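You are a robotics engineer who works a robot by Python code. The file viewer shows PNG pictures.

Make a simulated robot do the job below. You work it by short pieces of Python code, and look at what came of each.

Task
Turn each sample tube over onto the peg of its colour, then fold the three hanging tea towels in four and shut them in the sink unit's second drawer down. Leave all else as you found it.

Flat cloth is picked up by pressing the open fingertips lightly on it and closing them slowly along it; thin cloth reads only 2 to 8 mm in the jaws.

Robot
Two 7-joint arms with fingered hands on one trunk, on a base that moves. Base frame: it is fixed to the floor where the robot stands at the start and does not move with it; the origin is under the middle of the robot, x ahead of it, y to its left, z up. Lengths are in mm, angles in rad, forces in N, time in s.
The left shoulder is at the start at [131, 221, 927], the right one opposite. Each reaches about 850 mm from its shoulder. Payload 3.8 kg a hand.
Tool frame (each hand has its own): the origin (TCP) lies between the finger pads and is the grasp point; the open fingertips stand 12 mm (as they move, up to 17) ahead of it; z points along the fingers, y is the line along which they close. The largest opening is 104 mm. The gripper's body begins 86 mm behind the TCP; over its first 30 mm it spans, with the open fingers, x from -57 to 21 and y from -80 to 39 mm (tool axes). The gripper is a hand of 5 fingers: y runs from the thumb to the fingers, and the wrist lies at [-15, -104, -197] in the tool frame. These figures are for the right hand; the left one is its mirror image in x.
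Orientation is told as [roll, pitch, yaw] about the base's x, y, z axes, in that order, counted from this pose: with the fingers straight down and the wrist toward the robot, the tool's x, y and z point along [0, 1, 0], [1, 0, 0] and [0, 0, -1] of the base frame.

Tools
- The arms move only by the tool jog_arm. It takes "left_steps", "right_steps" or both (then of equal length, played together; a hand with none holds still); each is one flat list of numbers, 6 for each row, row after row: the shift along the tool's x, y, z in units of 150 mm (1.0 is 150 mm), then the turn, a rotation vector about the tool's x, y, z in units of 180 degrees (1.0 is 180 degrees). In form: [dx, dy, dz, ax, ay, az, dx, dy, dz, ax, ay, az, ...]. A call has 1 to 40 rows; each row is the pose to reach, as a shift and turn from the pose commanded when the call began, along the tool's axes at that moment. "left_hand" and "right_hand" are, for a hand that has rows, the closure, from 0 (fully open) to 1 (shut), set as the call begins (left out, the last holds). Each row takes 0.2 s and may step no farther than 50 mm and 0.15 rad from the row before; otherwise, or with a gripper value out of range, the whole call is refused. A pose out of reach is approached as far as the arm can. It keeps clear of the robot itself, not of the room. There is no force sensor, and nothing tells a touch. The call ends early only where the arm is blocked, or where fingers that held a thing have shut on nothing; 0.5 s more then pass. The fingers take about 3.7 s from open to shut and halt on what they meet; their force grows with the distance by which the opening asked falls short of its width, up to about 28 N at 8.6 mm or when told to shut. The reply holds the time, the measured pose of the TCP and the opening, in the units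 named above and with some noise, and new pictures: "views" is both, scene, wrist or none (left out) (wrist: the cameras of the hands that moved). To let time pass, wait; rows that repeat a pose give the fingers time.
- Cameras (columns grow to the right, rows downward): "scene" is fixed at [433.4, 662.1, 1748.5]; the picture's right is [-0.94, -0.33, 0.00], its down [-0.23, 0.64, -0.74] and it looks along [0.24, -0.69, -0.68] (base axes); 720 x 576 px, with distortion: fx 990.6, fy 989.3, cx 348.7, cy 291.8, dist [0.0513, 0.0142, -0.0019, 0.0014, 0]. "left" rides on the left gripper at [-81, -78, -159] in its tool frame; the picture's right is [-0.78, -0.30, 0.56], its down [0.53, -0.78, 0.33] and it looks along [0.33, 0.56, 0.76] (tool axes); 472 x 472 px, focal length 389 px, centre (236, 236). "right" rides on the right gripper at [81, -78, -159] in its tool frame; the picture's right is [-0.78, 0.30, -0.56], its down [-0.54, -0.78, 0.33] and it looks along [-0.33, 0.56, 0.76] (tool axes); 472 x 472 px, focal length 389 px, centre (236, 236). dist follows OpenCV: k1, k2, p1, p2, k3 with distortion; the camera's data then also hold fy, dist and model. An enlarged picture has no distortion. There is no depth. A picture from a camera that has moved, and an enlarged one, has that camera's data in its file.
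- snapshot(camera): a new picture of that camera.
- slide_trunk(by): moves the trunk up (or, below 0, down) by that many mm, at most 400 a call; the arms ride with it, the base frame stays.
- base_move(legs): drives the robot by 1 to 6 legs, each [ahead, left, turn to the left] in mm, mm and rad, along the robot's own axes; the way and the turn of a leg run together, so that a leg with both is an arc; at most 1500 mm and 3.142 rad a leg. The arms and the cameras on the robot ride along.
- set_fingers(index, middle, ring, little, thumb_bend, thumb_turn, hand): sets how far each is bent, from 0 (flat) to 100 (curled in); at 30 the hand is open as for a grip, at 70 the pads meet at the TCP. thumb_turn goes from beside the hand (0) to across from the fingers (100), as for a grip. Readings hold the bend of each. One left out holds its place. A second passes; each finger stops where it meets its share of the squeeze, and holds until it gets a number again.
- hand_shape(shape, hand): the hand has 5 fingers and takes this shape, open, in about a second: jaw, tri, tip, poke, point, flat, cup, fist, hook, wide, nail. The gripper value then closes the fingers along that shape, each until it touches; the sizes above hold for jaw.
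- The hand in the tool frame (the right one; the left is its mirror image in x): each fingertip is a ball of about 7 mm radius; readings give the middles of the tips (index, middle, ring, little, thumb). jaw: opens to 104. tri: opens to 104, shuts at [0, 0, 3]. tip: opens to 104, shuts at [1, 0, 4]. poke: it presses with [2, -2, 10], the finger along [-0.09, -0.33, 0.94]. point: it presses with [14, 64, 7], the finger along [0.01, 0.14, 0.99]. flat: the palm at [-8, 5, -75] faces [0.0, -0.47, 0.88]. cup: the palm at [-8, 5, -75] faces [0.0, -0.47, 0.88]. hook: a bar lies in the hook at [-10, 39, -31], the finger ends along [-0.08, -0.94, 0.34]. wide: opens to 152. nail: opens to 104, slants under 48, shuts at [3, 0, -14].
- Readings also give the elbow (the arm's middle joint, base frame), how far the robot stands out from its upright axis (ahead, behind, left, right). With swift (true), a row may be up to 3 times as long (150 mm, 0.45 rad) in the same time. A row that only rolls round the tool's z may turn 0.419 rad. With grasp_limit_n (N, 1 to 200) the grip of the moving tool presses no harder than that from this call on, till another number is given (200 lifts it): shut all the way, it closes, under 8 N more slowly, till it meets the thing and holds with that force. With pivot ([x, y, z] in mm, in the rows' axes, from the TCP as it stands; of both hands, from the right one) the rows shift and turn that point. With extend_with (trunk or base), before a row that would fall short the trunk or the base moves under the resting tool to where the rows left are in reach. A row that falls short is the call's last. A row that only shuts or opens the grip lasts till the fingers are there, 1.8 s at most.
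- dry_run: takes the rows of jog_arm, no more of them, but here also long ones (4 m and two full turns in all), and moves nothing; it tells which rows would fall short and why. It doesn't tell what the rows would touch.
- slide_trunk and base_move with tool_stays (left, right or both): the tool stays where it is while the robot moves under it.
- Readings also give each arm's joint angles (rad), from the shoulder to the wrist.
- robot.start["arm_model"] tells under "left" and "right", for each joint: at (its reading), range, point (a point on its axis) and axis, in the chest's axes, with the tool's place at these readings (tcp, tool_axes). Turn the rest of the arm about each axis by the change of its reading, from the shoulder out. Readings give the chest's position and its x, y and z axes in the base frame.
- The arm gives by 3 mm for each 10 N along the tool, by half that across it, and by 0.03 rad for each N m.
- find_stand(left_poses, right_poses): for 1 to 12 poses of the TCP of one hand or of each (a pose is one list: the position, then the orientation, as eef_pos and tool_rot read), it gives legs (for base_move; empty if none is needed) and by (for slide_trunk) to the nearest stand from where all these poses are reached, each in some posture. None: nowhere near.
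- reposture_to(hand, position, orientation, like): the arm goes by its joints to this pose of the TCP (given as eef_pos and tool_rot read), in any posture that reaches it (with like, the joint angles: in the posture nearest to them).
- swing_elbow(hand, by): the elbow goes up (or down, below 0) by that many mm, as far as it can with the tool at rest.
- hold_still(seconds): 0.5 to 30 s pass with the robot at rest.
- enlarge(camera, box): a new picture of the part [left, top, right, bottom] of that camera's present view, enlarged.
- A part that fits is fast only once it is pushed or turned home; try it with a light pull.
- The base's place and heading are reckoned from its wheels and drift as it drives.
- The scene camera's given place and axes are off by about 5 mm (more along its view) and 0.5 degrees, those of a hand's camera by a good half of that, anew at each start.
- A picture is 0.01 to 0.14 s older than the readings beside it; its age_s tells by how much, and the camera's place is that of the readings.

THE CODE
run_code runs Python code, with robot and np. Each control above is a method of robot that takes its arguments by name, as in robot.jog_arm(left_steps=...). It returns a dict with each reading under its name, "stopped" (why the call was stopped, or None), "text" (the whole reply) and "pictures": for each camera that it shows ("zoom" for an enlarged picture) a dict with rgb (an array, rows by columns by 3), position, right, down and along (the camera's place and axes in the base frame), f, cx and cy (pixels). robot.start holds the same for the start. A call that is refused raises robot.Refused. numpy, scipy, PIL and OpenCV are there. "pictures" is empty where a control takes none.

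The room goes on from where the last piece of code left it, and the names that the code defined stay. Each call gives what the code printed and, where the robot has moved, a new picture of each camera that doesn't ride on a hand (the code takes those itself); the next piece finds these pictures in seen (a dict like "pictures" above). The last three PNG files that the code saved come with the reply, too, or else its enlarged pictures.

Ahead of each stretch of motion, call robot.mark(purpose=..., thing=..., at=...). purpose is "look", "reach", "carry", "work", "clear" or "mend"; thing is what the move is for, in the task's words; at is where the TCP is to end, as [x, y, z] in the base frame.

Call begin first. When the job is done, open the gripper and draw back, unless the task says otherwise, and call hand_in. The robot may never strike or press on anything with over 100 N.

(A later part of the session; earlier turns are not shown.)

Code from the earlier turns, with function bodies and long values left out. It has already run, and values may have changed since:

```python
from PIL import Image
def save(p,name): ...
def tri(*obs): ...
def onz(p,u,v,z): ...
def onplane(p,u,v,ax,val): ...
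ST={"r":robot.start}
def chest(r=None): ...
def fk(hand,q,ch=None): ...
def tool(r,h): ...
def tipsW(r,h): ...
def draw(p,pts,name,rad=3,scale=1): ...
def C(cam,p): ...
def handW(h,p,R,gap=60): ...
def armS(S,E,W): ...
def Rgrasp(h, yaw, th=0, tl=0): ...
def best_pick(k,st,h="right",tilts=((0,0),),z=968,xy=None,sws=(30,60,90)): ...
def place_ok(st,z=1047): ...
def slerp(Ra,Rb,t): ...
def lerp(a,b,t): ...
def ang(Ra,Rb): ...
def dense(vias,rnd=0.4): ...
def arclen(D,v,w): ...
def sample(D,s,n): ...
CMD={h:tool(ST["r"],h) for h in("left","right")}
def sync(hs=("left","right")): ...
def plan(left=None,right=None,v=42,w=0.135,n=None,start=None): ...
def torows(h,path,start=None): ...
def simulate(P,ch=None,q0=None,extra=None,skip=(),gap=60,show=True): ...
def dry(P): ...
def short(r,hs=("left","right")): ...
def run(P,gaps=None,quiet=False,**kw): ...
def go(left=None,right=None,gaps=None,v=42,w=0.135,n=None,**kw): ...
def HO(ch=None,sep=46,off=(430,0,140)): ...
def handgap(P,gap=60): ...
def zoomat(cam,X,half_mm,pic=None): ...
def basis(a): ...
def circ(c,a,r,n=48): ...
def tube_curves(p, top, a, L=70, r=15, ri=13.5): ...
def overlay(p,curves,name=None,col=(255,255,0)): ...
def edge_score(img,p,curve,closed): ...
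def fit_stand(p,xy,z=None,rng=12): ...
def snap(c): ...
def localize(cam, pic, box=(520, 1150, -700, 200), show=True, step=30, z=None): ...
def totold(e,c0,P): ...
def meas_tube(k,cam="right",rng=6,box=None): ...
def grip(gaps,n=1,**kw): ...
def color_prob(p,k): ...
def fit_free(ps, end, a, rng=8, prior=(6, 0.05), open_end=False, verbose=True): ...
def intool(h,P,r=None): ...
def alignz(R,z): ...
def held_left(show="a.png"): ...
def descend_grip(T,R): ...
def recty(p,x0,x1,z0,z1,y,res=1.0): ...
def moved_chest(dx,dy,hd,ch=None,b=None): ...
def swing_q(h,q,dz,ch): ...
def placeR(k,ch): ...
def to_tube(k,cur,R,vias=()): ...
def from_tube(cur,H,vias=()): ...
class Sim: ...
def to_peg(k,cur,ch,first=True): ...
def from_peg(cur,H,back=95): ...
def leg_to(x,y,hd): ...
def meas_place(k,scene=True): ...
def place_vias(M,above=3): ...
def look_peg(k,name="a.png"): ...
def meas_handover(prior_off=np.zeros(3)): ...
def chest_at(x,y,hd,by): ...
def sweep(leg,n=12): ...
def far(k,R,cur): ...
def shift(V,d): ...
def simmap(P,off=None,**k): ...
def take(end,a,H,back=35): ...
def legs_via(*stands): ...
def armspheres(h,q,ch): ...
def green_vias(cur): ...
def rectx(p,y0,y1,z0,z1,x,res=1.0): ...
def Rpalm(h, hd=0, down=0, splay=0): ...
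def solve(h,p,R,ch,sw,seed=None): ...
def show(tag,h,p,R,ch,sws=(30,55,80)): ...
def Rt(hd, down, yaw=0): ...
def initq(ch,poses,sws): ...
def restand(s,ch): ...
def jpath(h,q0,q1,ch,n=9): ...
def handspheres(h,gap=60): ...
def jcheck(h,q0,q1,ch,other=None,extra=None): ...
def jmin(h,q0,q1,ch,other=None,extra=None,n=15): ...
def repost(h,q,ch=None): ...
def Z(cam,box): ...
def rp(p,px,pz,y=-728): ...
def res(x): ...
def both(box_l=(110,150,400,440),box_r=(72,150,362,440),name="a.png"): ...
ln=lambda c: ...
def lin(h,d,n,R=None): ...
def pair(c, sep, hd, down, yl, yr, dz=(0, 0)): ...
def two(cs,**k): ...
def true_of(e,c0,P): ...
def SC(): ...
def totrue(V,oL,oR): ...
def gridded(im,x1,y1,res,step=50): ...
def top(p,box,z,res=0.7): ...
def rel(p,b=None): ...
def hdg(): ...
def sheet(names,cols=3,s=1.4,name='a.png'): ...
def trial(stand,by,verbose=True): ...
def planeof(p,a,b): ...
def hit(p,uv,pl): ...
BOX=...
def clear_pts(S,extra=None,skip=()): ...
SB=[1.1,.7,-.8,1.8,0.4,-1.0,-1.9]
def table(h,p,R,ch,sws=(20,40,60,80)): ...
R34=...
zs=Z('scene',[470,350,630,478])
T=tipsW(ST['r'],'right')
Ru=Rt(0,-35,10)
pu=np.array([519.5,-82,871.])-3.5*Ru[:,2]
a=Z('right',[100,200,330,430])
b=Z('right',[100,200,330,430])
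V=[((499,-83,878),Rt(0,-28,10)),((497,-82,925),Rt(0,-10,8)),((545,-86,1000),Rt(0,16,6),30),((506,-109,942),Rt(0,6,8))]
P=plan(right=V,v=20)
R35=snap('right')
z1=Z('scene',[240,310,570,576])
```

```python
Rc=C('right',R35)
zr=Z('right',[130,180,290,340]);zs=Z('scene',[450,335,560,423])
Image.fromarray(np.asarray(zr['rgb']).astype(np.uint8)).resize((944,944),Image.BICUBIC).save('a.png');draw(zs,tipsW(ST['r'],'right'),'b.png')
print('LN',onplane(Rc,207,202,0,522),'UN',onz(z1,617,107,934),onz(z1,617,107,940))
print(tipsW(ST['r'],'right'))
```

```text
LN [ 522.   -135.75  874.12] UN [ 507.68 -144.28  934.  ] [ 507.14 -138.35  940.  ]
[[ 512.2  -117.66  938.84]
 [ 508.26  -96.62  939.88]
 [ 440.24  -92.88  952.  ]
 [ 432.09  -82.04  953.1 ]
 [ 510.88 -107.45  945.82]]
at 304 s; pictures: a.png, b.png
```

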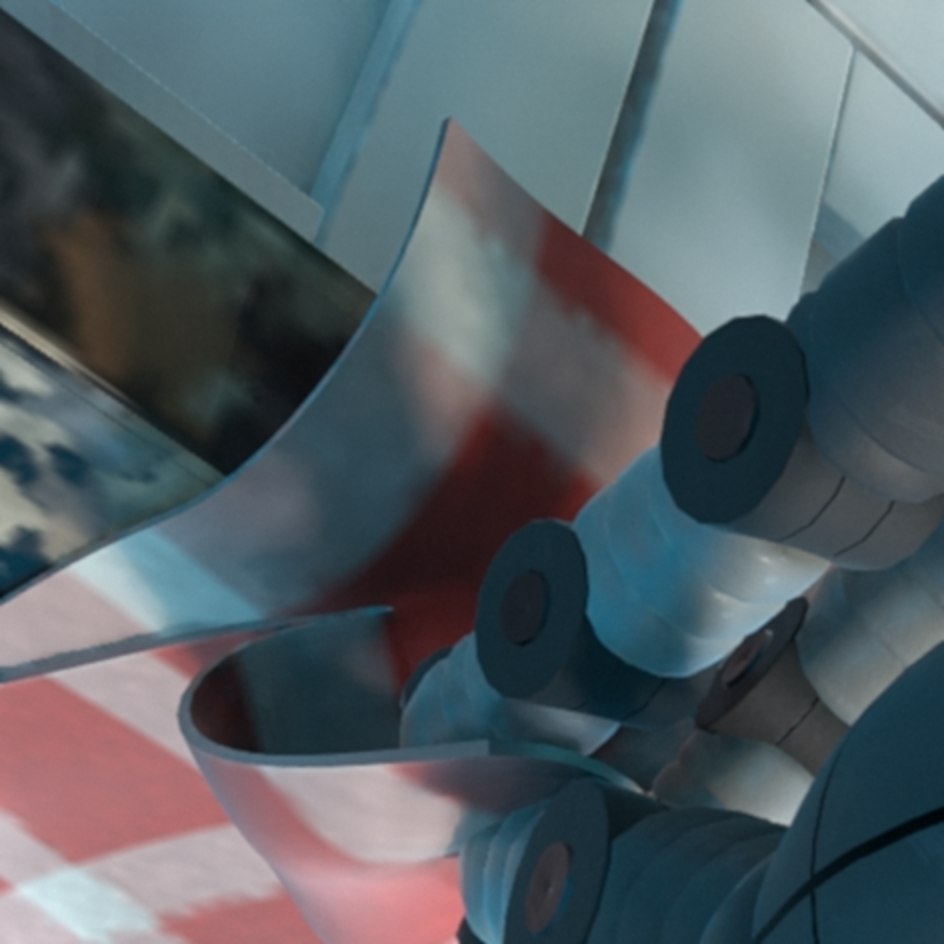

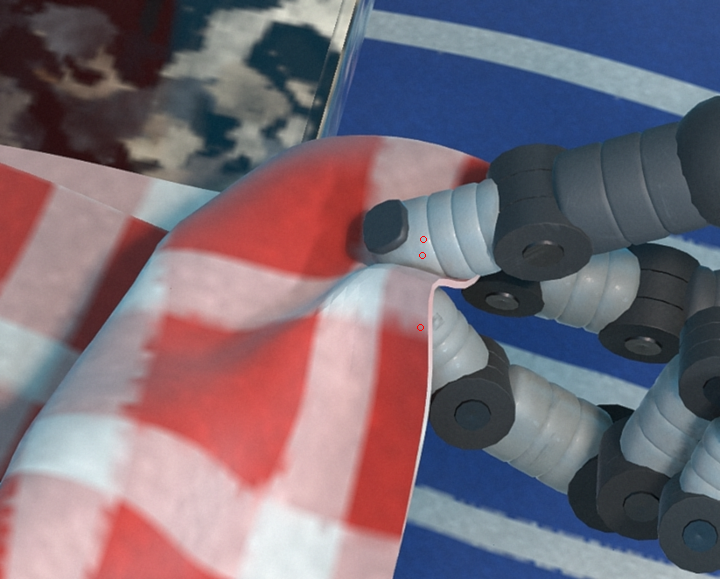

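```python
V=[((493,-109,922),Rt(0,-12,8)),((505,-109,890),Rt(0,-28,8))]
P=plan(right=V,v=18);r=run(P,quiet=True)
P=plan(right=[((478,-108,866),Rt(0,-25,8))],left=[((478,68,866),Rt(0,-12,-12))],v=9)
simulate(P,gap=40);o=dry(P)
if "every row" not in o["text"]: P=plan(right=[((478,-108,866),Rt(0,-25,8))],v=9)
r=run(P,gaps={h:40 for h in P})
R36=snap('right');z1=Z('scene',[240,310,570,576]);save(z1,'a.png');L36=snap('left')
```

```text
left 6 rows; hand (47, 'slab:15', 5) arm (221, 'dfront:12', 5) err 68.2 jm 0.03 q [ 0.24  0.29 -0.2   1.98 -2.83  0.83  0.09] elbow [-40. 177. 831.]
right 6 rows; hand (8, 'slab:15', 0) arm (99, 'dfront:13', 5) err 0.0 jm 0.75 q [ 0.87  0.37 -1.26  1.68 -0.57 -1.1  -1.74] elbow [ 117. -419.  898.]
DRY: left hand would fall short: row 4, 5, 6 (row 4: joint 5 at its end (1 is at the shoulder); short by 7.0 mm and 0.052 rad; another posture of the arm reaches the last pose; with extend_with the robot looks for a place from which the rows are in reach)
t 307.0 stopped None chest [-115.7, -123.8, 1117.5] base [-140.4, -123.5, 0.019]
   right [478.7, -107.8, 863.2] [3.007, 1.145, 0.011] gap 41.3 elb [116.0, -419.1, 897.9] q [0.869, 0.37, -1.262, 1.677, -0.559, -1.089, -1.749]
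at 307 s; pictures: scene, right.png, a.png, left.png
```

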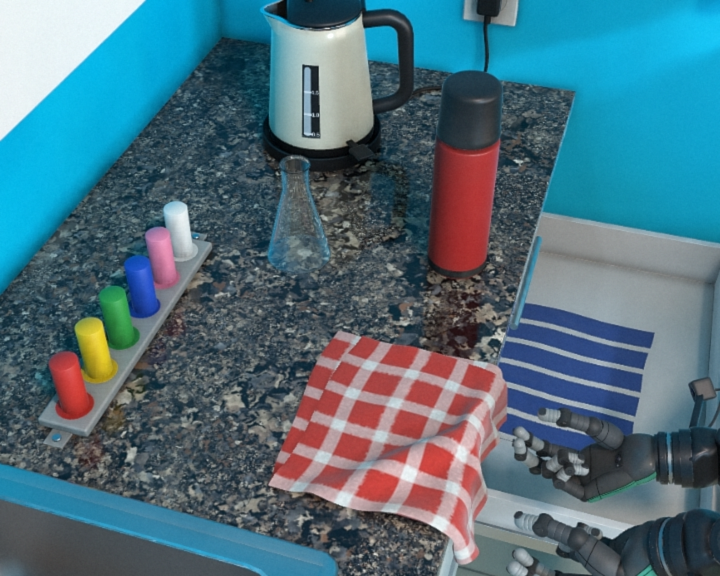

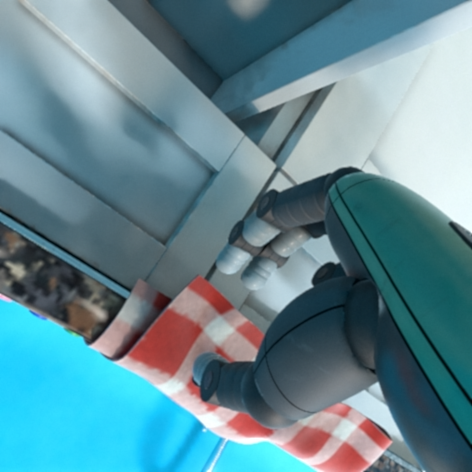

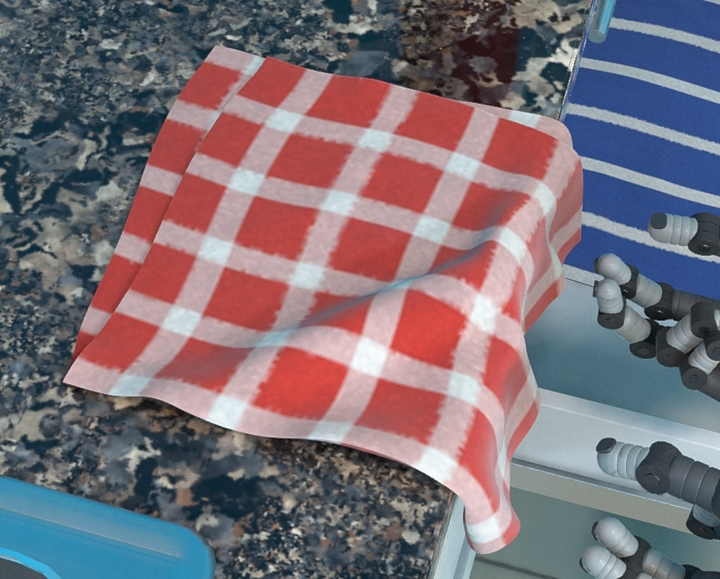

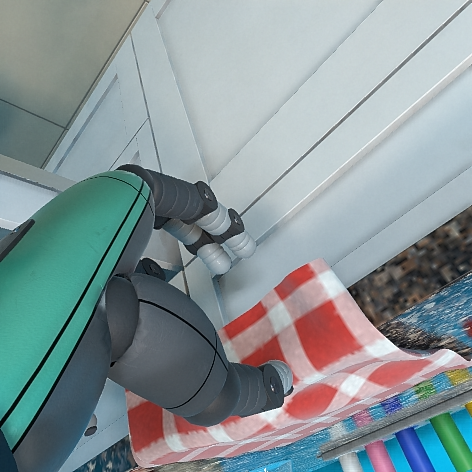

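```python
Rc=C('right',R36);Lc=C('left',L36);S36=SC()
zs=Z('scene',[440,350,560,446]);zs2=Z('scene',[410,480,530,576]);Image.fromarray(np.hstack([zs['rgb'],zs2['rgb']])).save('a.png')
zr=Z('right',[60,240,260,440]);zl=Z('left',[230,230,430,430]);sheet([zl,zr],2,1.5,'b.png')
for x in (505,510,515,520,525): print(x,'UN',onplane(Rc,199,276,0,x),'LN',onplane(Rc,139,279,0,x),'fold',onplane(Lc,320,259,0,x))
ch=chest()
for pit in (-15,-25,-35):
    for yw in (-10,-25,-40):
        o=[]
        for sw in (40,60,80,100):
            q,e=solve("left",np.array([530,72,870.]),Rt(0,pit,yw),ch,sw,SB);o.append((round(q[4],2),round(q[5],2),round(q[6],2)))
        print(pit,yw,o)
```

```text
505 UN [ 505.   -121.9   855.03] LN [ 505.   -148.61  873.77] fold [505.    96.04 864.15]
510 UN [ 510.   -119.52  854.59] LN [ 510.   -146.93  873.82] fold [510.    93.89 861.14]
515 UN [ 515.   -117.14  854.15] LN [ 515.   -145.24  873.87] fold [515.    91.73 858.13]
520 UN [ 520.   -114.75  853.71] LN [ 520.   -143.56  873.92] fold [520.    89.57 855.11]
525 UN [ 525.   -112.37  853.27] LN [ 525.   -141.87  873.96] fold [525.    87.41 852.1 ]
-15 -10 [(np.float64(0.09), np.float64(-0.7), np.float64(-2.61)), (np.float64(0.02), np.float64(-0.69), np.float64(-2.21)), (np.float64(-0.06), np.float64(-0.69), np.float64(-1.81)), (np.float64(-0.12), np.float64(-0.72), np.float64(-1.41))]
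-15 -25 [(np.float64(0.57), np.float64(-0.52), np.float64(-2.97)), (np.float64(0.52), np.float64(-0.48), np.float64(-2.84)), (np.float64(0.25), np.float64(-0.38), np.float64(-2.28)), (np.float64(-0.16), np.float64(-0.37), np.float64(-1.58))]
-15 -40 [(np.float64(1.08), np.float64(-0.02), np.float64(-2.97)), (np.float64(1.08), np.float64(-0.02), np.float64(-2.97)), (np.float64(1.08), np.float64(-0.02), np.float64(-2.97)), (np.float64(1.08), np.float64(-0.02), np.float64(-2.97))]
-25 -10 [(np.float64(-0.23), np.float64(-0.49), np.float64(-2.38)), (np.float64(-0.39), np.float64(-0.56), np.float64(-1.91)), (np.float64(-0.47), np.float64(-0.67), np.float64(-1.51)), (np.float64(-0.48), np.float64(-0.78), np.float64(-1.18))]
-25 -25 [(np.float64(0.39), np.float64(-0.31), np.float64(-2.97)), (np.float64(0.12), np.float64(-0.28), np.float64(-2.56)), (np.float64(-0.44), np.float64(-0.32), np.float64(-1.72)), (np.float64(-0.7), np.float64(-0.46), np.float64(-1.17))]
-25 -40 [(np.float64(-1.87), np.float64(0.53), np.float64(-0.97)), (np.float64(-0.77), np.float64(0.01), np.float64(-1.47)), (np.float64(0.06), np.float64(0.0), np.float64(-2.28)), (np.float64(0.75), np.float64(0.01), np.float64(-2.97))]
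-35 -10 [(np.float64(-0.84), np.float64(-0.34), np.float64(-1.84)), (np.float64(-0.92), np.float64(-0.52), np.float64(-1.48)), (np.float64(-0.87), np.float64(-0.71), np.float64(-1.22)), (np.float64(-0.77), np.float64(-0.88), np.float64(-0.99))]
-35 -25 [(np.float64(0.21), np.float64(-0.08), np.float64(-2.97)), (np.float64(-1.0), np.float64(-0.18), np.float64(-1.55)), (np.float64(-1.13), np.float64(-0.38), np.float64(-1.14)), (np.float64(-1.07), np.float64(-0.59), np.float64(-0.92))]
-35 -40 [(np.float64(-1.5), np.float64(0.38), np.float64(-1.45)), (np.float64(-0.97), np.float64(0.16), np.float64(-1.72)), (np.float64(0.48), np.float64(0.11), np.float64(-2.97)), (np.float64(0.48), np.float64(0.11), np.float64(-2.97))]
at 307 s; pictures: a.png, b.png
```

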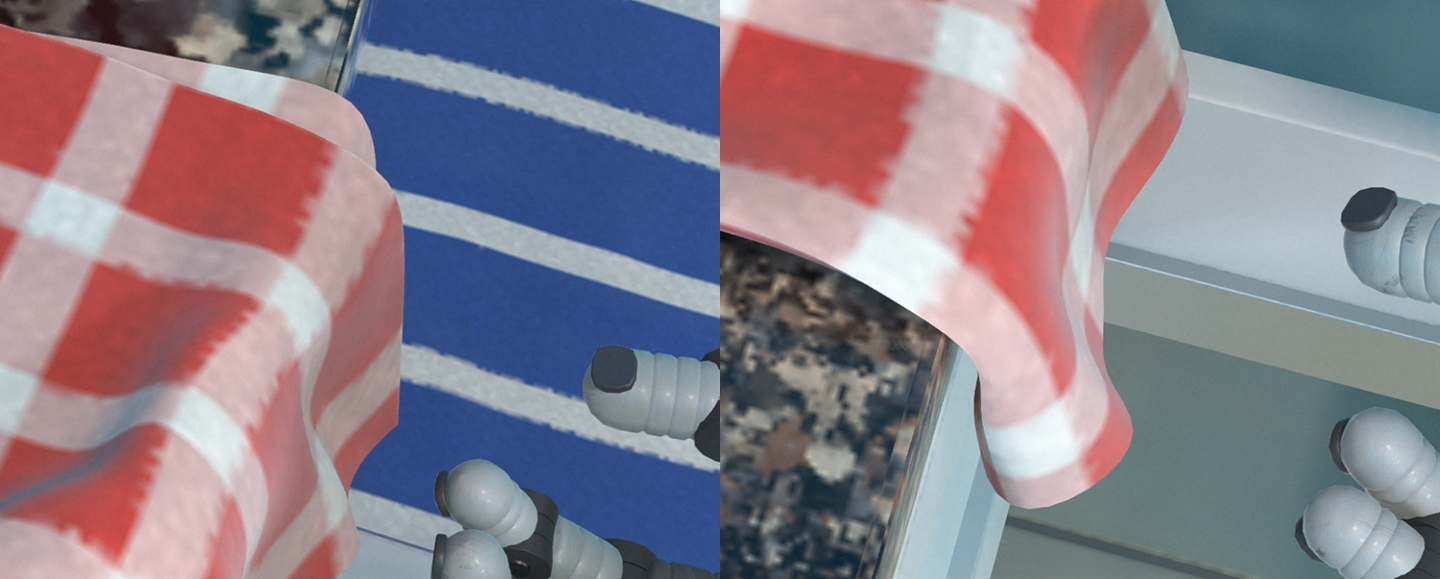

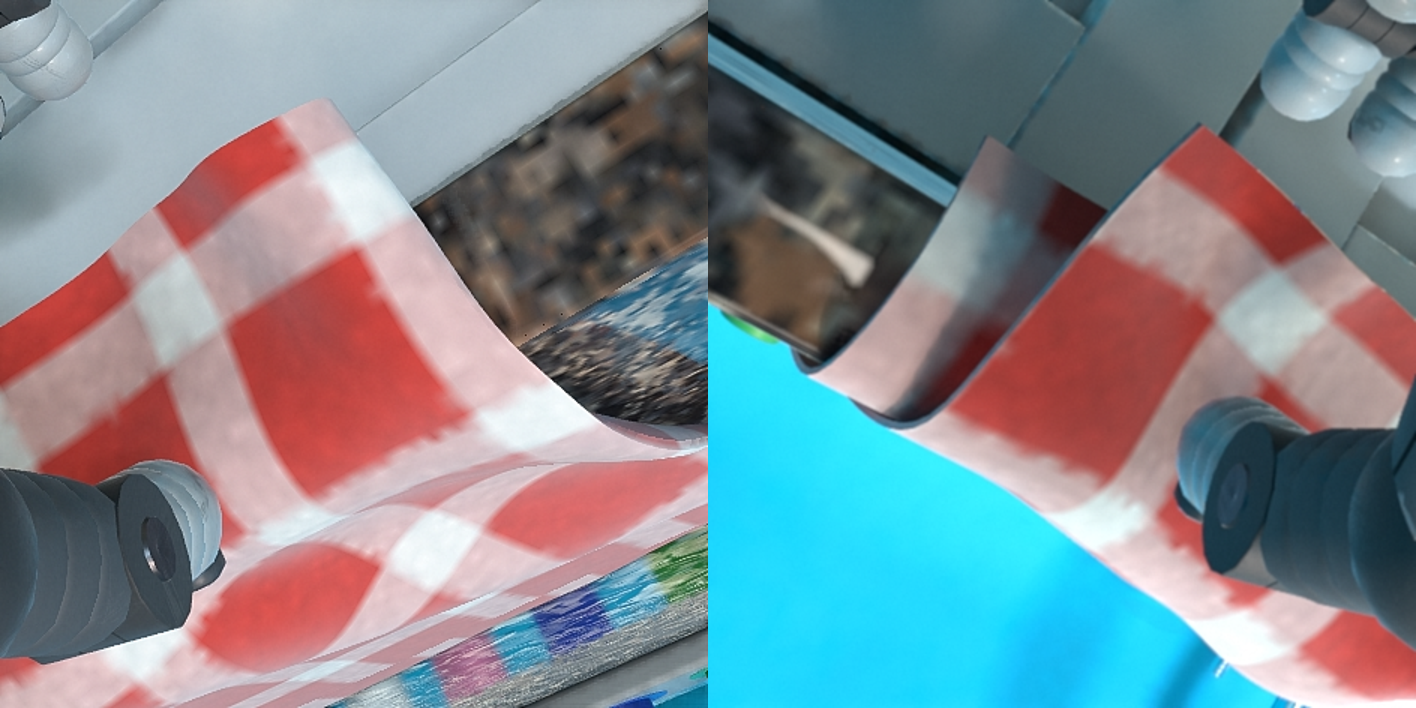

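```python
q0=np.array(ST['r']['left_joint angles']);oth=handW("right",*CMD["right"],40)
for pos in [(470,64,850),(440,70,850)]:
  for pit in (-25,-35):
    for sw in (50,65):
        q1,e=solve("left",np.array(pos,float),Rt(0,pit,-8),ch,sw,SB)
        print(pos,pit,sw,q1,round(e,1),jmin("left",q0,q1,ch,oth,n=25))
q1,e=solve("left",np.array((470,64,850.)),Rt(0,-30,-8),ch,60,SB)
for t in np.linspace(0,1,11):
    p,R=fk("left",q0*(1-t)+q1*t,ch)[:2];print(p.round(),R[:,2],R[:,1])
```

```text
(470, 64, 850) -25 50 [ 0.38  0.69 -0.68  1.89 -0.53 -0.61 -1.95] 0.0 (-10, 'other')
(470, 64, 850) -25 65 [ 0.61  0.84 -0.97  1.89 -0.58 -0.72 -1.68] 0.0 (-13, 'other')
(470, 64, 850) -35 50 [ 0.37  0.66 -0.72  1.77 -1.02 -0.55 -1.54] 0.0 (-13, 'other')
(470, 64, 850) -35 65 [ 0.59  0.8  -1.02  1.77 -0.99 -0.72 -1.37] 0.0 (-14, 'other')
(440, 70, 850) -25 50 [ 0.26  0.73 -0.62  1.99 -0.57 -0.62 -1.94] 0.0 (-17, 'other')
(440, 70, 850) -25 65 [ 0.5   0.9  -0.92  1.99 -0.62 -0.74 -1.67] 0.0 (-16, 'other')
(440, 70, 850) -35 50 [ 0.26  0.7  -0.67  1.87 -1.06 -0.57 -1.54] 0.0 (-17, 'other')
(440, 70, 850) -35 65 [ 0.49  0.85 -0.97  1.87 -1.02 -0.74 -1.37] 0.0 (-19, 'other')
[455.  72. 891.] [ 0.98 -0.17 -0.06] [-0.06 -0.   -1.  ]
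[441.  17. 873.] [ 0.91 -0.42 -0.07] [-0.1  -0.04 -0.99]
[426. -29. 871.] [ 0.8 -0.6 -0. ] [-0.09 -0.12 -0.99]
[415. -63. 882.] [ 0.71 -0.69  0.13] [-0.04 -0.22 -0.97]
[411. -82. 902.] [ 0.64 -0.71  0.29] [ 0.05 -0.34 -0.94]
[415. -84. 921.] [ 0.6  -0.66  0.44] [ 0.17 -0.44 -0.88]
[426. -71. 934.] [ 0.6  -0.57  0.56] [ 0.3  -0.49 -0.82]
[441. -46. 936.] [ 0.63 -0.45  0.63] [ 0.43 -0.46 -0.77]
[457. -12. 923.] [ 0.69 -0.34  0.64] [ 0.53 -0.36 -0.76]
[468.  26. 894.] [ 0.77 -0.23  0.6 ] [ 0.57 -0.2  -0.8 ]
[470.  64. 850.] [ 0.86 -0.14  0.5 ] [ 0.5   0.   -0.87]
at 307 s; pictures: none, as the robot has not moved
```

```python
za=Z('right',[0,195,150,345]);Image.fromarray(np.asarray(za['rgb']).astype(np.uint8)).resize((944,944),Image.BICUBIC).save('a.png')
im=[rectx(C('right',p),-260,-100,850,940,534,0.25) for p in (R34,R35,R36)]
Image.fromarray(np.vstack(im)).save('b.png');print(im[0].shape)
```

```text
(360, 640, 3)
at 307 s; pictures: a.png, b.png
```

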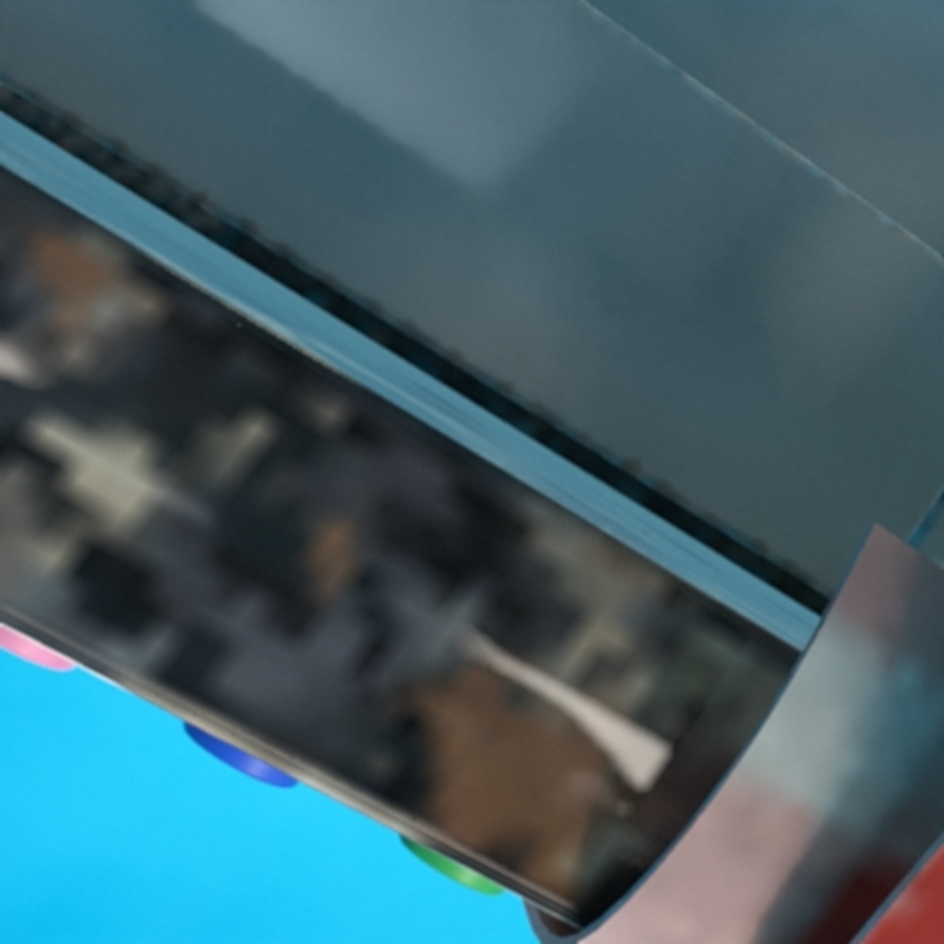

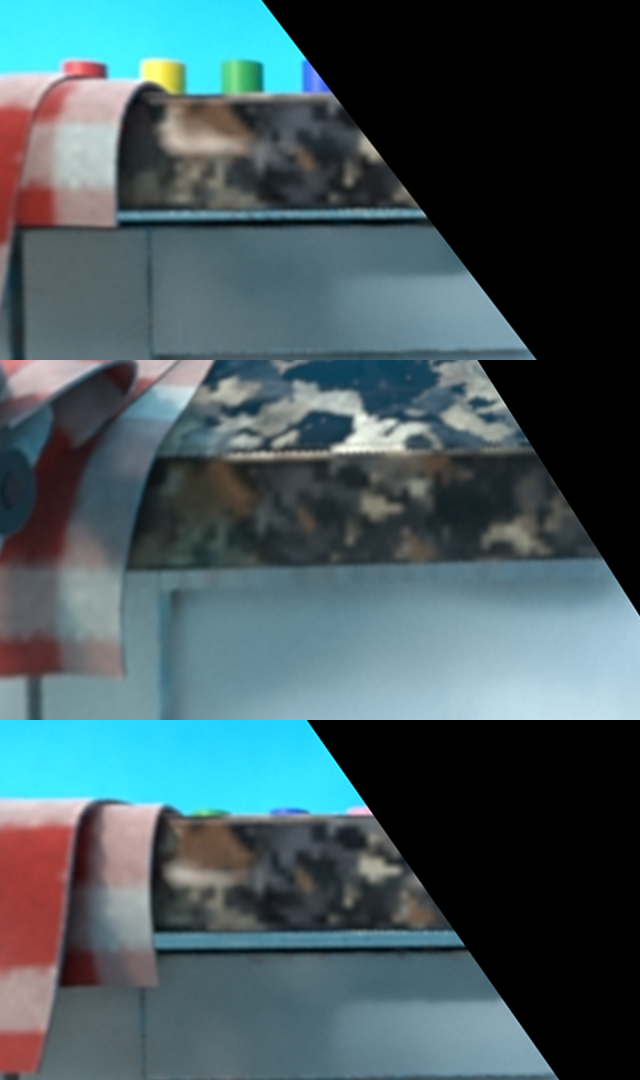

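```python
BOX["slab"]=(534,1150,-790,1200,884,914)
Ru=Rt(0,-35,6);pu=np.array([502.5,-94,879.])
P=plan(right=[(pu-20*Ru[:,2],Ru),(pu,Ru)],v=22);simulate(P,gap=40);o=dry(P)
robot.mark(purpose="mend",thing="red tea towel's upper corner",at=[522.,-118.,893.])
r=run(P,quiet=True)
a=Z('right',[100,200,330,430])
r=grip({"right":0},grasp_limit_n=12)
b=Z('right',[100,200,330,430]);sheet([a,b],2,1.5)
zs=Z('scene',[450,360,560,448]);draw(zs,tipsW(r,'right'),'b.png');print(r['right_bend'],tool(r,'right')[0])
```

```text
right 4 rows; hand (20, 'slab:15', 3) arm (71, 'dfront:13', 1) err 0.0 jm 0.66 q [ 0.9   0.26 -1.28  1.47 -0.82 -1.05 -1.57] elbow [ 125. -386.  897.]
DRY: every row is in reach
t 310.7 None {'right': (0.0, [[10.0, 2.0, 4.0], [-8.0, 3.0, 5.0], [-0.0, -6.0, 4.0]])}
[70.0, 71.0, 95.0, 96.0, 70.0, 100.0] [503.3 -93.2 876.6]
at 311 s; pictures: scene, a.png, b.png
```

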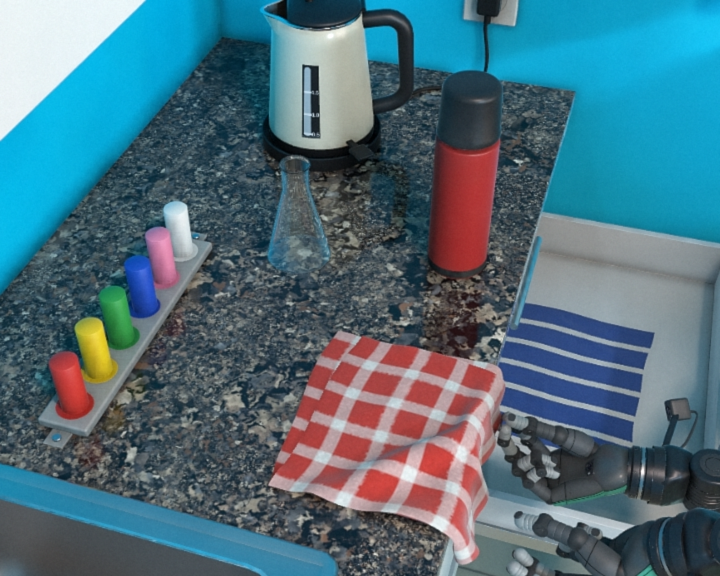

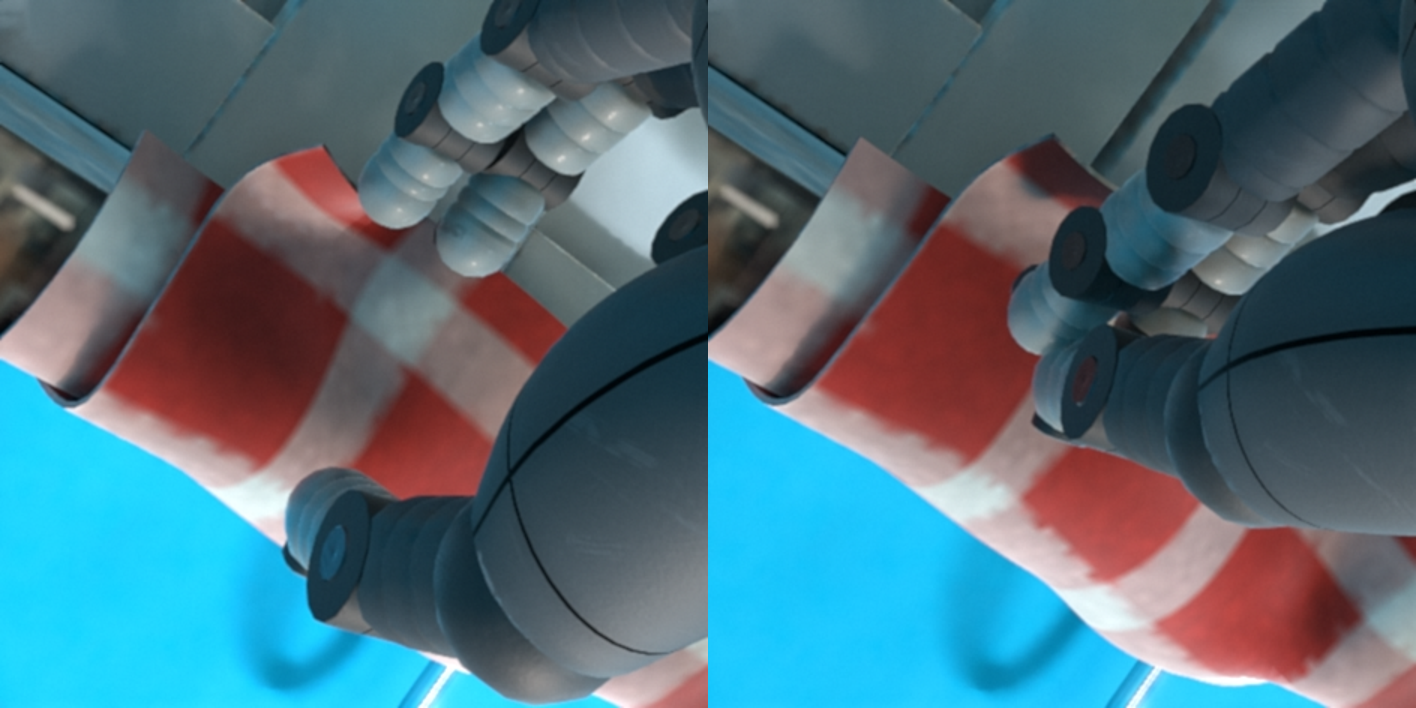

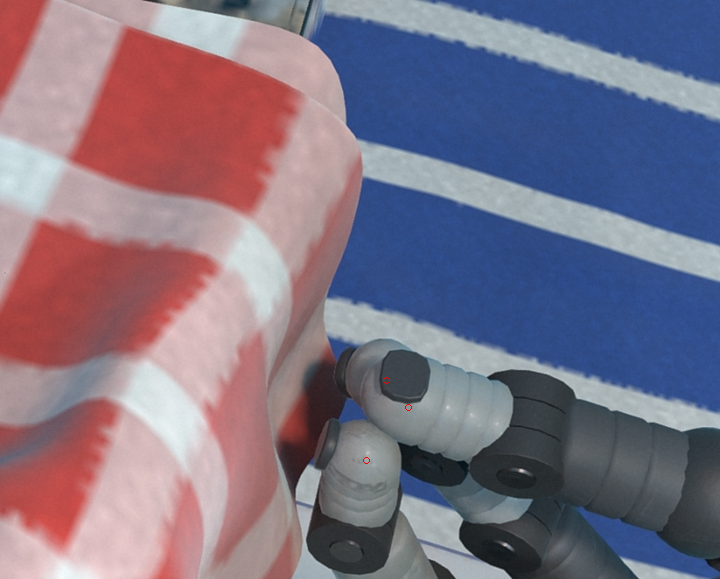

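```python
Ru=Rt(0,-35,6)
P=plan(right=[((488,-94,852),Ru)],v=8)
r=run(P,gaps={"right":42})
R37=snap('right');b=Z('right',[100,200,330,430]);Image.fromarray(np.asarray(b['rgb']).astype(np.uint8)).resize((944,944),Image.BICUBIC).save('a.png')
zs=Z('scene',[450,360,560,448]);draw(zs,tipsW(r,'right'),'b.png');print(tipsW(r,'right'))
```

```text
t 314.8 stopped None chest [-115.6, -123.7, 1117.5] base [-140.3, -123.5, 0.019]
   right [488.6, -93.0, 849.8] [3.037, 0.965, 0.002] gap 40.0 elb [114.8, -385.1, 888.0] q [0.852, 0.251, -1.307, 1.435, -0.881, -1.058, -1.504]
[[ 508.12 -101.27  829.  ]
 [ 507.07  -84.03  827.82]
 [ 437.6   -73.58  822.65]
 [ 430.72  -63.4   819.72]
 [ 475.18  -92.06  875.17]]
at 315 s; pictures: scene, right.png, a.png, b.png
```

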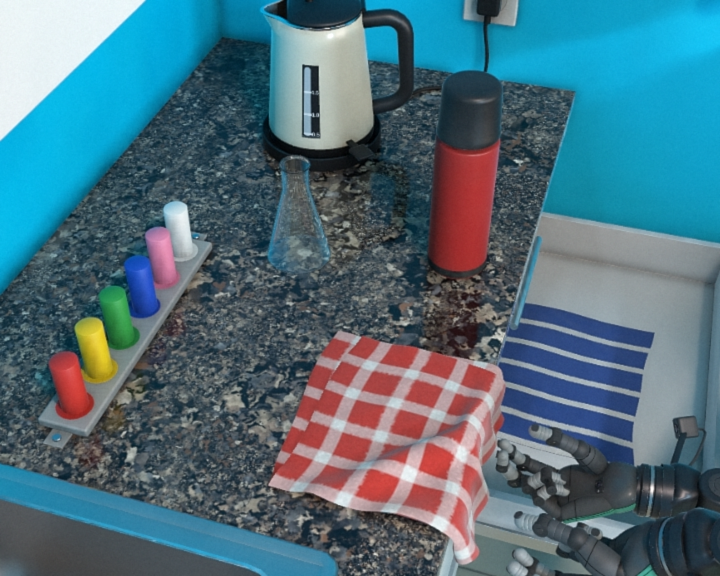

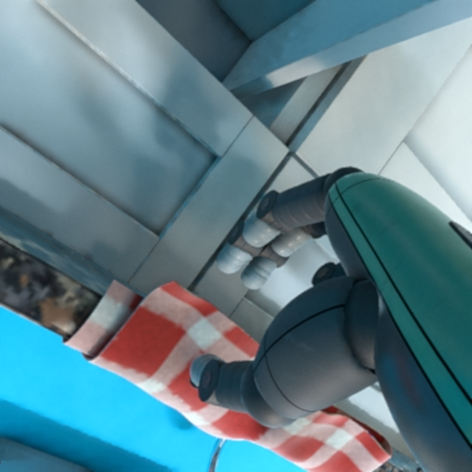

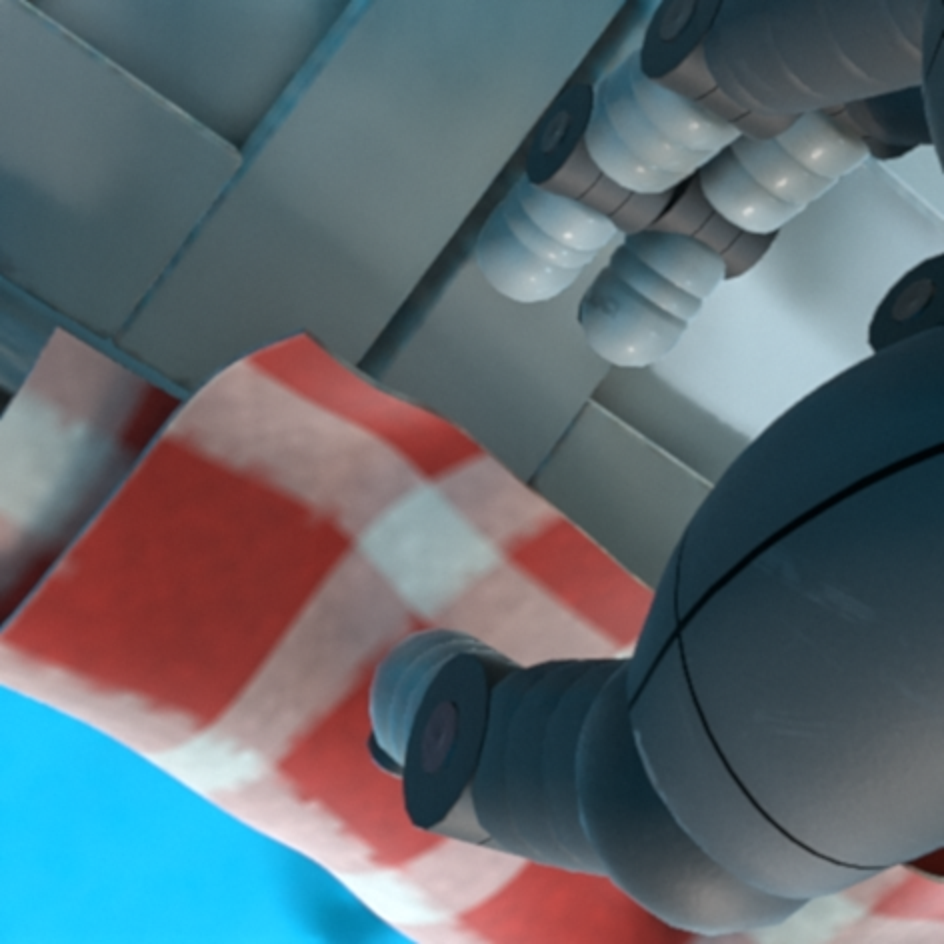

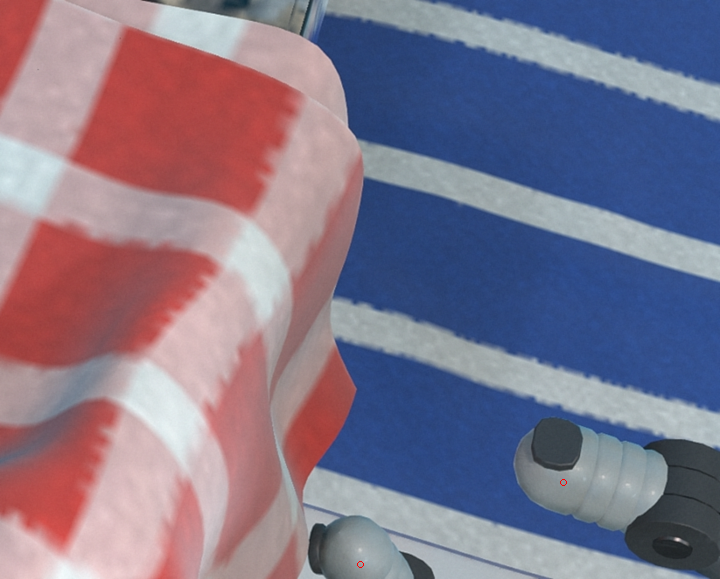

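```python
print('UN',tri((b,152,166.5),(zs,356,388)))
print('stripe end',tri((b,240,227),(zs,305,470)))
Rc=C('right',R37)
print('LN',tri((Rc,114,280),(C('right',R35),207,202)),onplane(Rc,114,280,0,523))
for x in (508,514,520): print(x,onplane(b,152,166.5,0,x),onplane(b,215,205,0,x),onplane(b,240,227,0,x),onplane(b,280,260,0,x))
```

```text
UN (array([ 515.38, -117.8 ,  855.79]), [0.4, 0.4])
stripe end (array([517.99, -88.61, 858.93]), [4.4, 4.4])
LN (array([ 522.34, -138.73,  874.06]), [2.9, 2.9]) [ 523.   -141.5   873.47]
508 [ 508.   -120.36  854.46] [ 508.   -100.02  853.7 ] [508.   -90.24 854.84] [508.   -74.22 856.27]
514 [ 514.   -118.05  855.36] [514.   -97.04 854.57] [514.   -86.96 855.75] [514.   -70.42 857.22]
520 [ 520.   -115.73  856.25] [520.   -94.07 855.44] [520.   -83.67 856.66] [520.   -66.62 858.17]
at 315 s; pictures: none, as the robot has not moved
```

```python
P=plan(right=[((511.5,-94.5,869.5),Ru)],v=14);r=run(P,quiet=True);print(tipsW(r,'right')[[0,1,4]])
a=Z('right',[100,200,330,430])
r=run({"right":lin("right",(-4.5,0,5),4)},gaps={"right":0},quiet=True,grasp_limit_n=12)
r=grip({"right":0})
b=Z('right',[100,200,330,430]);sheet([a,b],2,1.5)
zs=Z('scene',[450,360,560,448]);draw(zs,tipsW(r,'right'),'b.png');print(r['right_bend'],tool(r,'right')[0])
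```

```text
[[ 532.02 -101.87  846.7 ]
 [ 530.97  -84.63  845.52]
 [ 499.08  -92.66  892.87]]
t 318.1 None {'right': (0.0, [[10.0, 0.0, 5.0], [-9.0, 3.0, 4.0], [0.0, -9.0, 3.0]])}
[70.0, 71.0, 96.0, 97.0, 70.0, 100.0] [508.  -94.4 871.6]
at 318 s; pictures: scene, a.png, b.png
```

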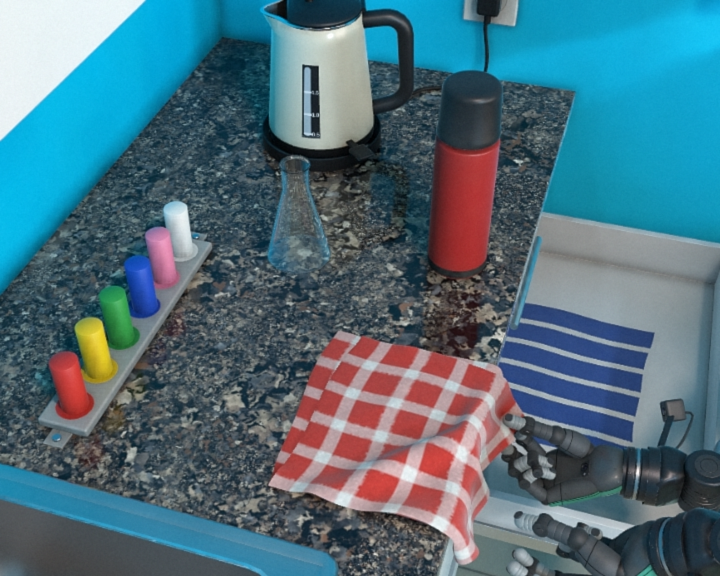

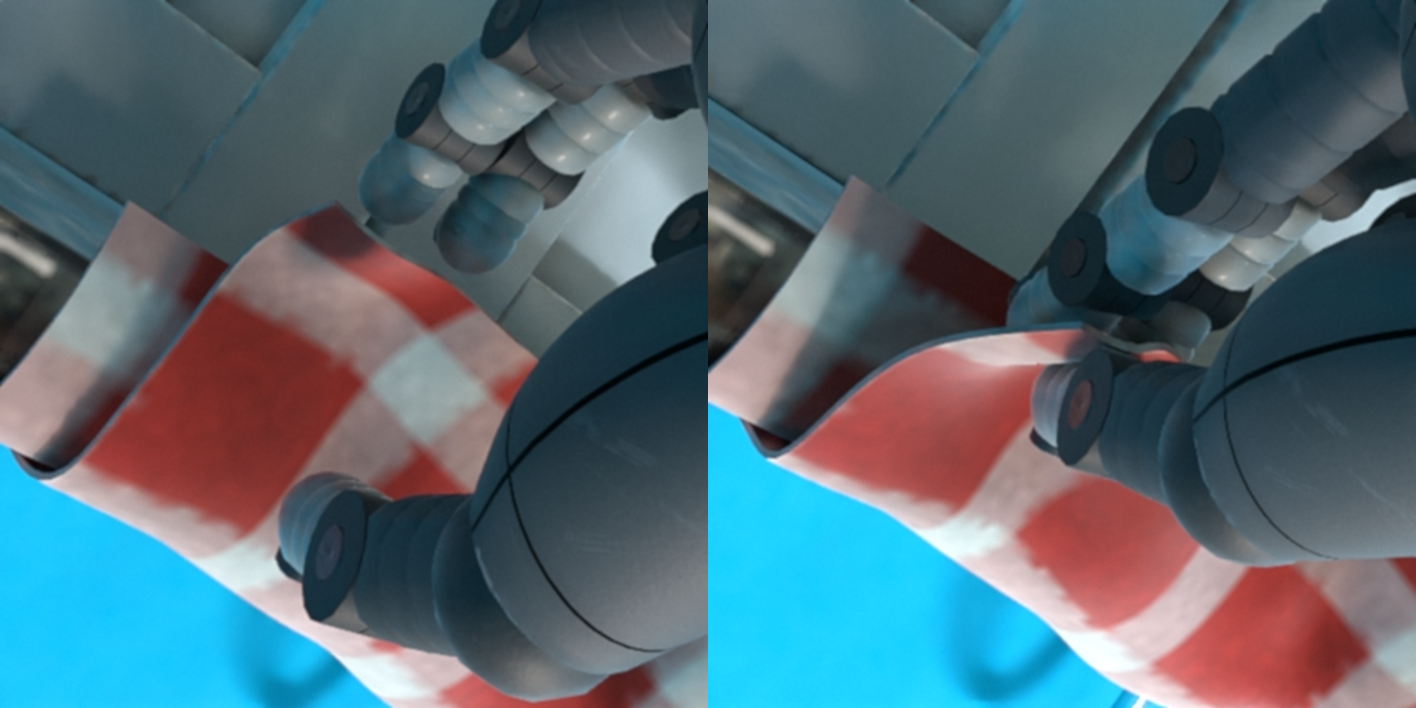

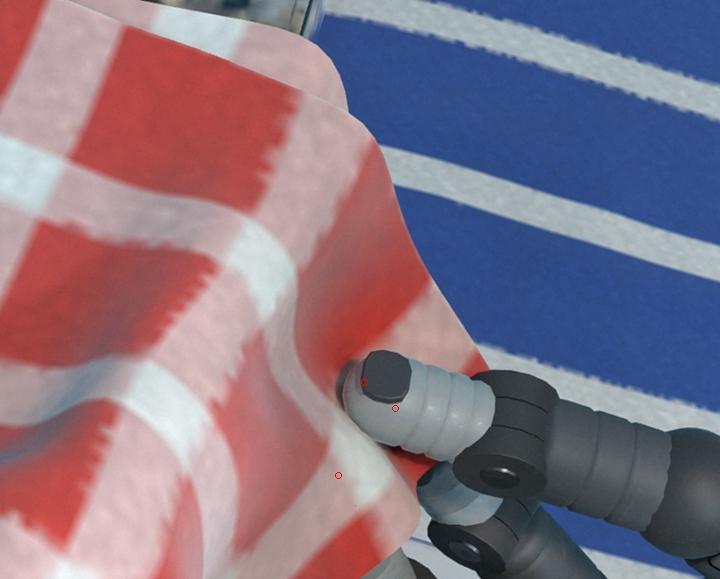

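```python
Rz28=Rt(0,26,3)
P=plan(right=[((503,-110,891),Rt(0,0,4)),((510,-118.7,896),Rz28,5),((520.5,-118.7,896),Rz28)],v=12);simulate(P,gap=0);o=dry(P)
r=run(P)
print(tipsW(r,'right')[[0,1,4]],r['right_fingertips'],r['right_bend'])
b=Z('right',[100,200,330,430]);Image.fromarray(np.asarray(b['rgb']).astype(np.uint8)).resize((944,944),Image.BICUBIC).save('a.png')
zs=Z('scene',[450,340,560,428]);draw(zs,tipsW(r,'right'),'b.png')
```

```text
right 10 rows; hand (0, 'slab:28', 9) arm (89, 'dfront:12', 0) err 0.0 jm 0.36 q [ 1.17  0.11 -0.86  1.39  0.48 -1.64 -2.34] elbow [ 184. -347.  966.]
DRY: every row is in reach
t 320.6 stopped None chest [-117.0, -123.6, 1118.0] base [-140.6, -123.5, 0.019]
   right [517.1, -117.2, 894.1] [-0.054, 1.106, 3.14] gap 0.0 elb [188.1, -354.0, 975.0] q [1.208, 0.134, -0.915, 1.384, 0.539, -1.623, -2.304]
[[ 520.67 -125.68  891.29]
 [ 519.96 -108.4   891.89]
 [ 524.11 -116.82  900.09]] [[8.7, 0.9, 4.0], [-8.6, 0.7, 4.0], [-24.9, -4.9, -66.2], [-36.8, -5.5, -69.9], [-0.2, -8.5, 3.6]] [71.0, 71.0, 100.0, 100.0, 70.0, 100.0]
at 321 s; pictures: scene, a.png, b.png
```

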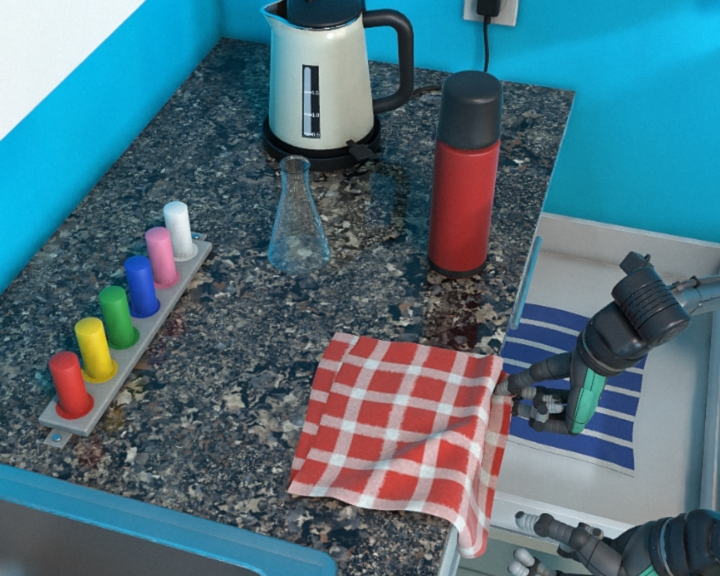

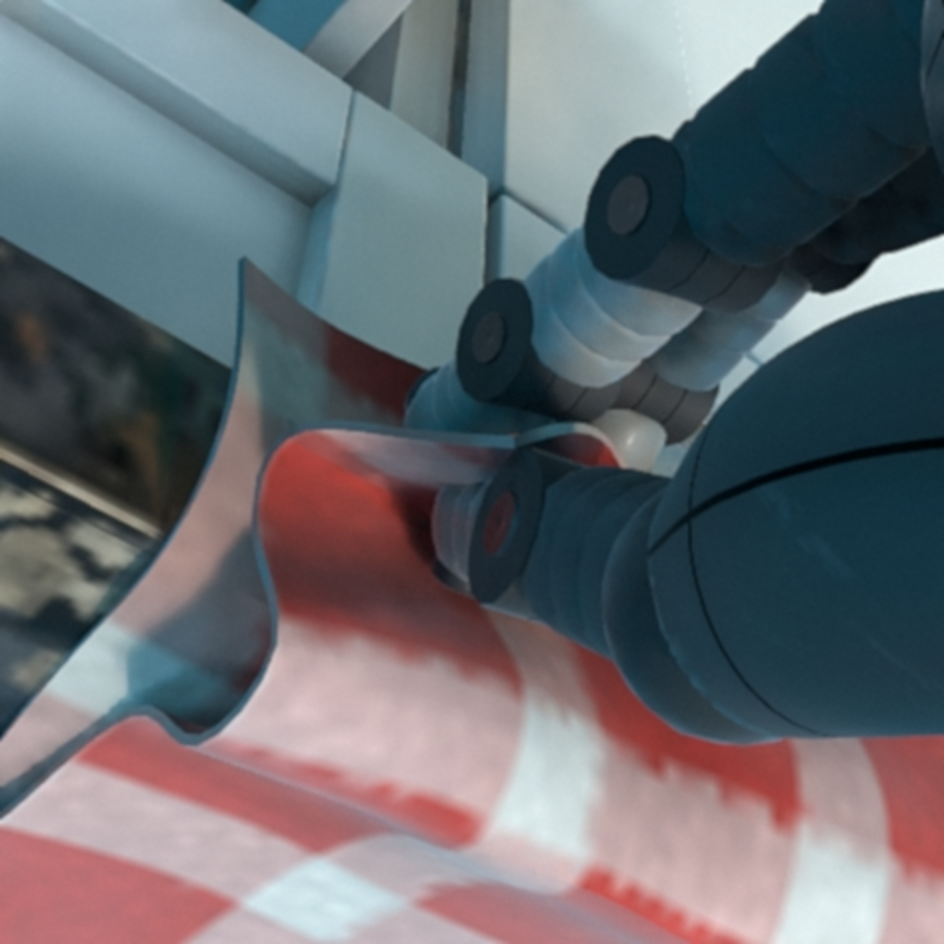

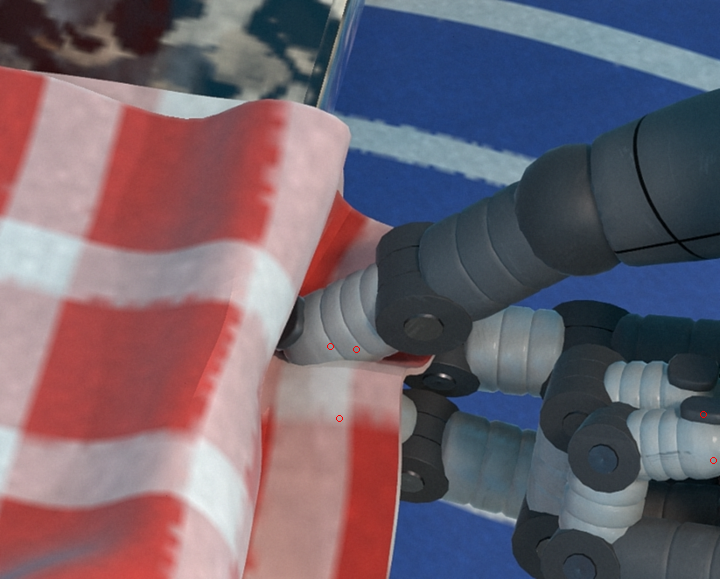

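```python
for x in (520,524,528,532): print(x,'LN',onplane(b,122,129,0,x),'edge',onplane(b,165,163,0,x),onplane(b,210,183,0,x),'UNwrap',onplane(b,140,222,0,x))
for z in (893,897,901): print('UN',onz(b,258,220,z))
S38=SC();Image.fromarray(top(S38,(450,780,-200,160),912,0.5)).save('a.png') if isinstance(top(S38,(450,780,-200,160),912,0.5),np.ndarray) else top(S38,(450,780,-200,160),912,0.5).save('a.png')
L38=snap('left')
```

```text
520 LN [ 520.   -159.96  885.5 ] edge [ 520.   -147.23  887.59] [ 520.   -133.91  884.65] UNwrap [ 520.   -150.65  909.43]
524 LN [ 524.   -158.17  880.09] edge [ 524.   -144.96  882.27] [ 524.   -131.15  879.21] UNwrap [ 524.   -148.51  904.92]
528 LN [ 528.   -156.37  874.69] edge [ 528.   -142.7   876.94] [ 528.   -128.4   873.78] UNwrap [ 528.   -146.38  900.4 ]
532 LN [ 532.   -154.58  869.29] edge [ 532.   -140.43  871.62] [ 532.   -125.64  868.35] UNwrap [ 532.   -144.24  895.88]
UN [ 515.35 -122.22  893.  ]
UN [ 512.37 -124.7   897.  ]
UN [ 509.38 -127.19  901.  ]
at 321 s; pictures: a.png, left.png
```

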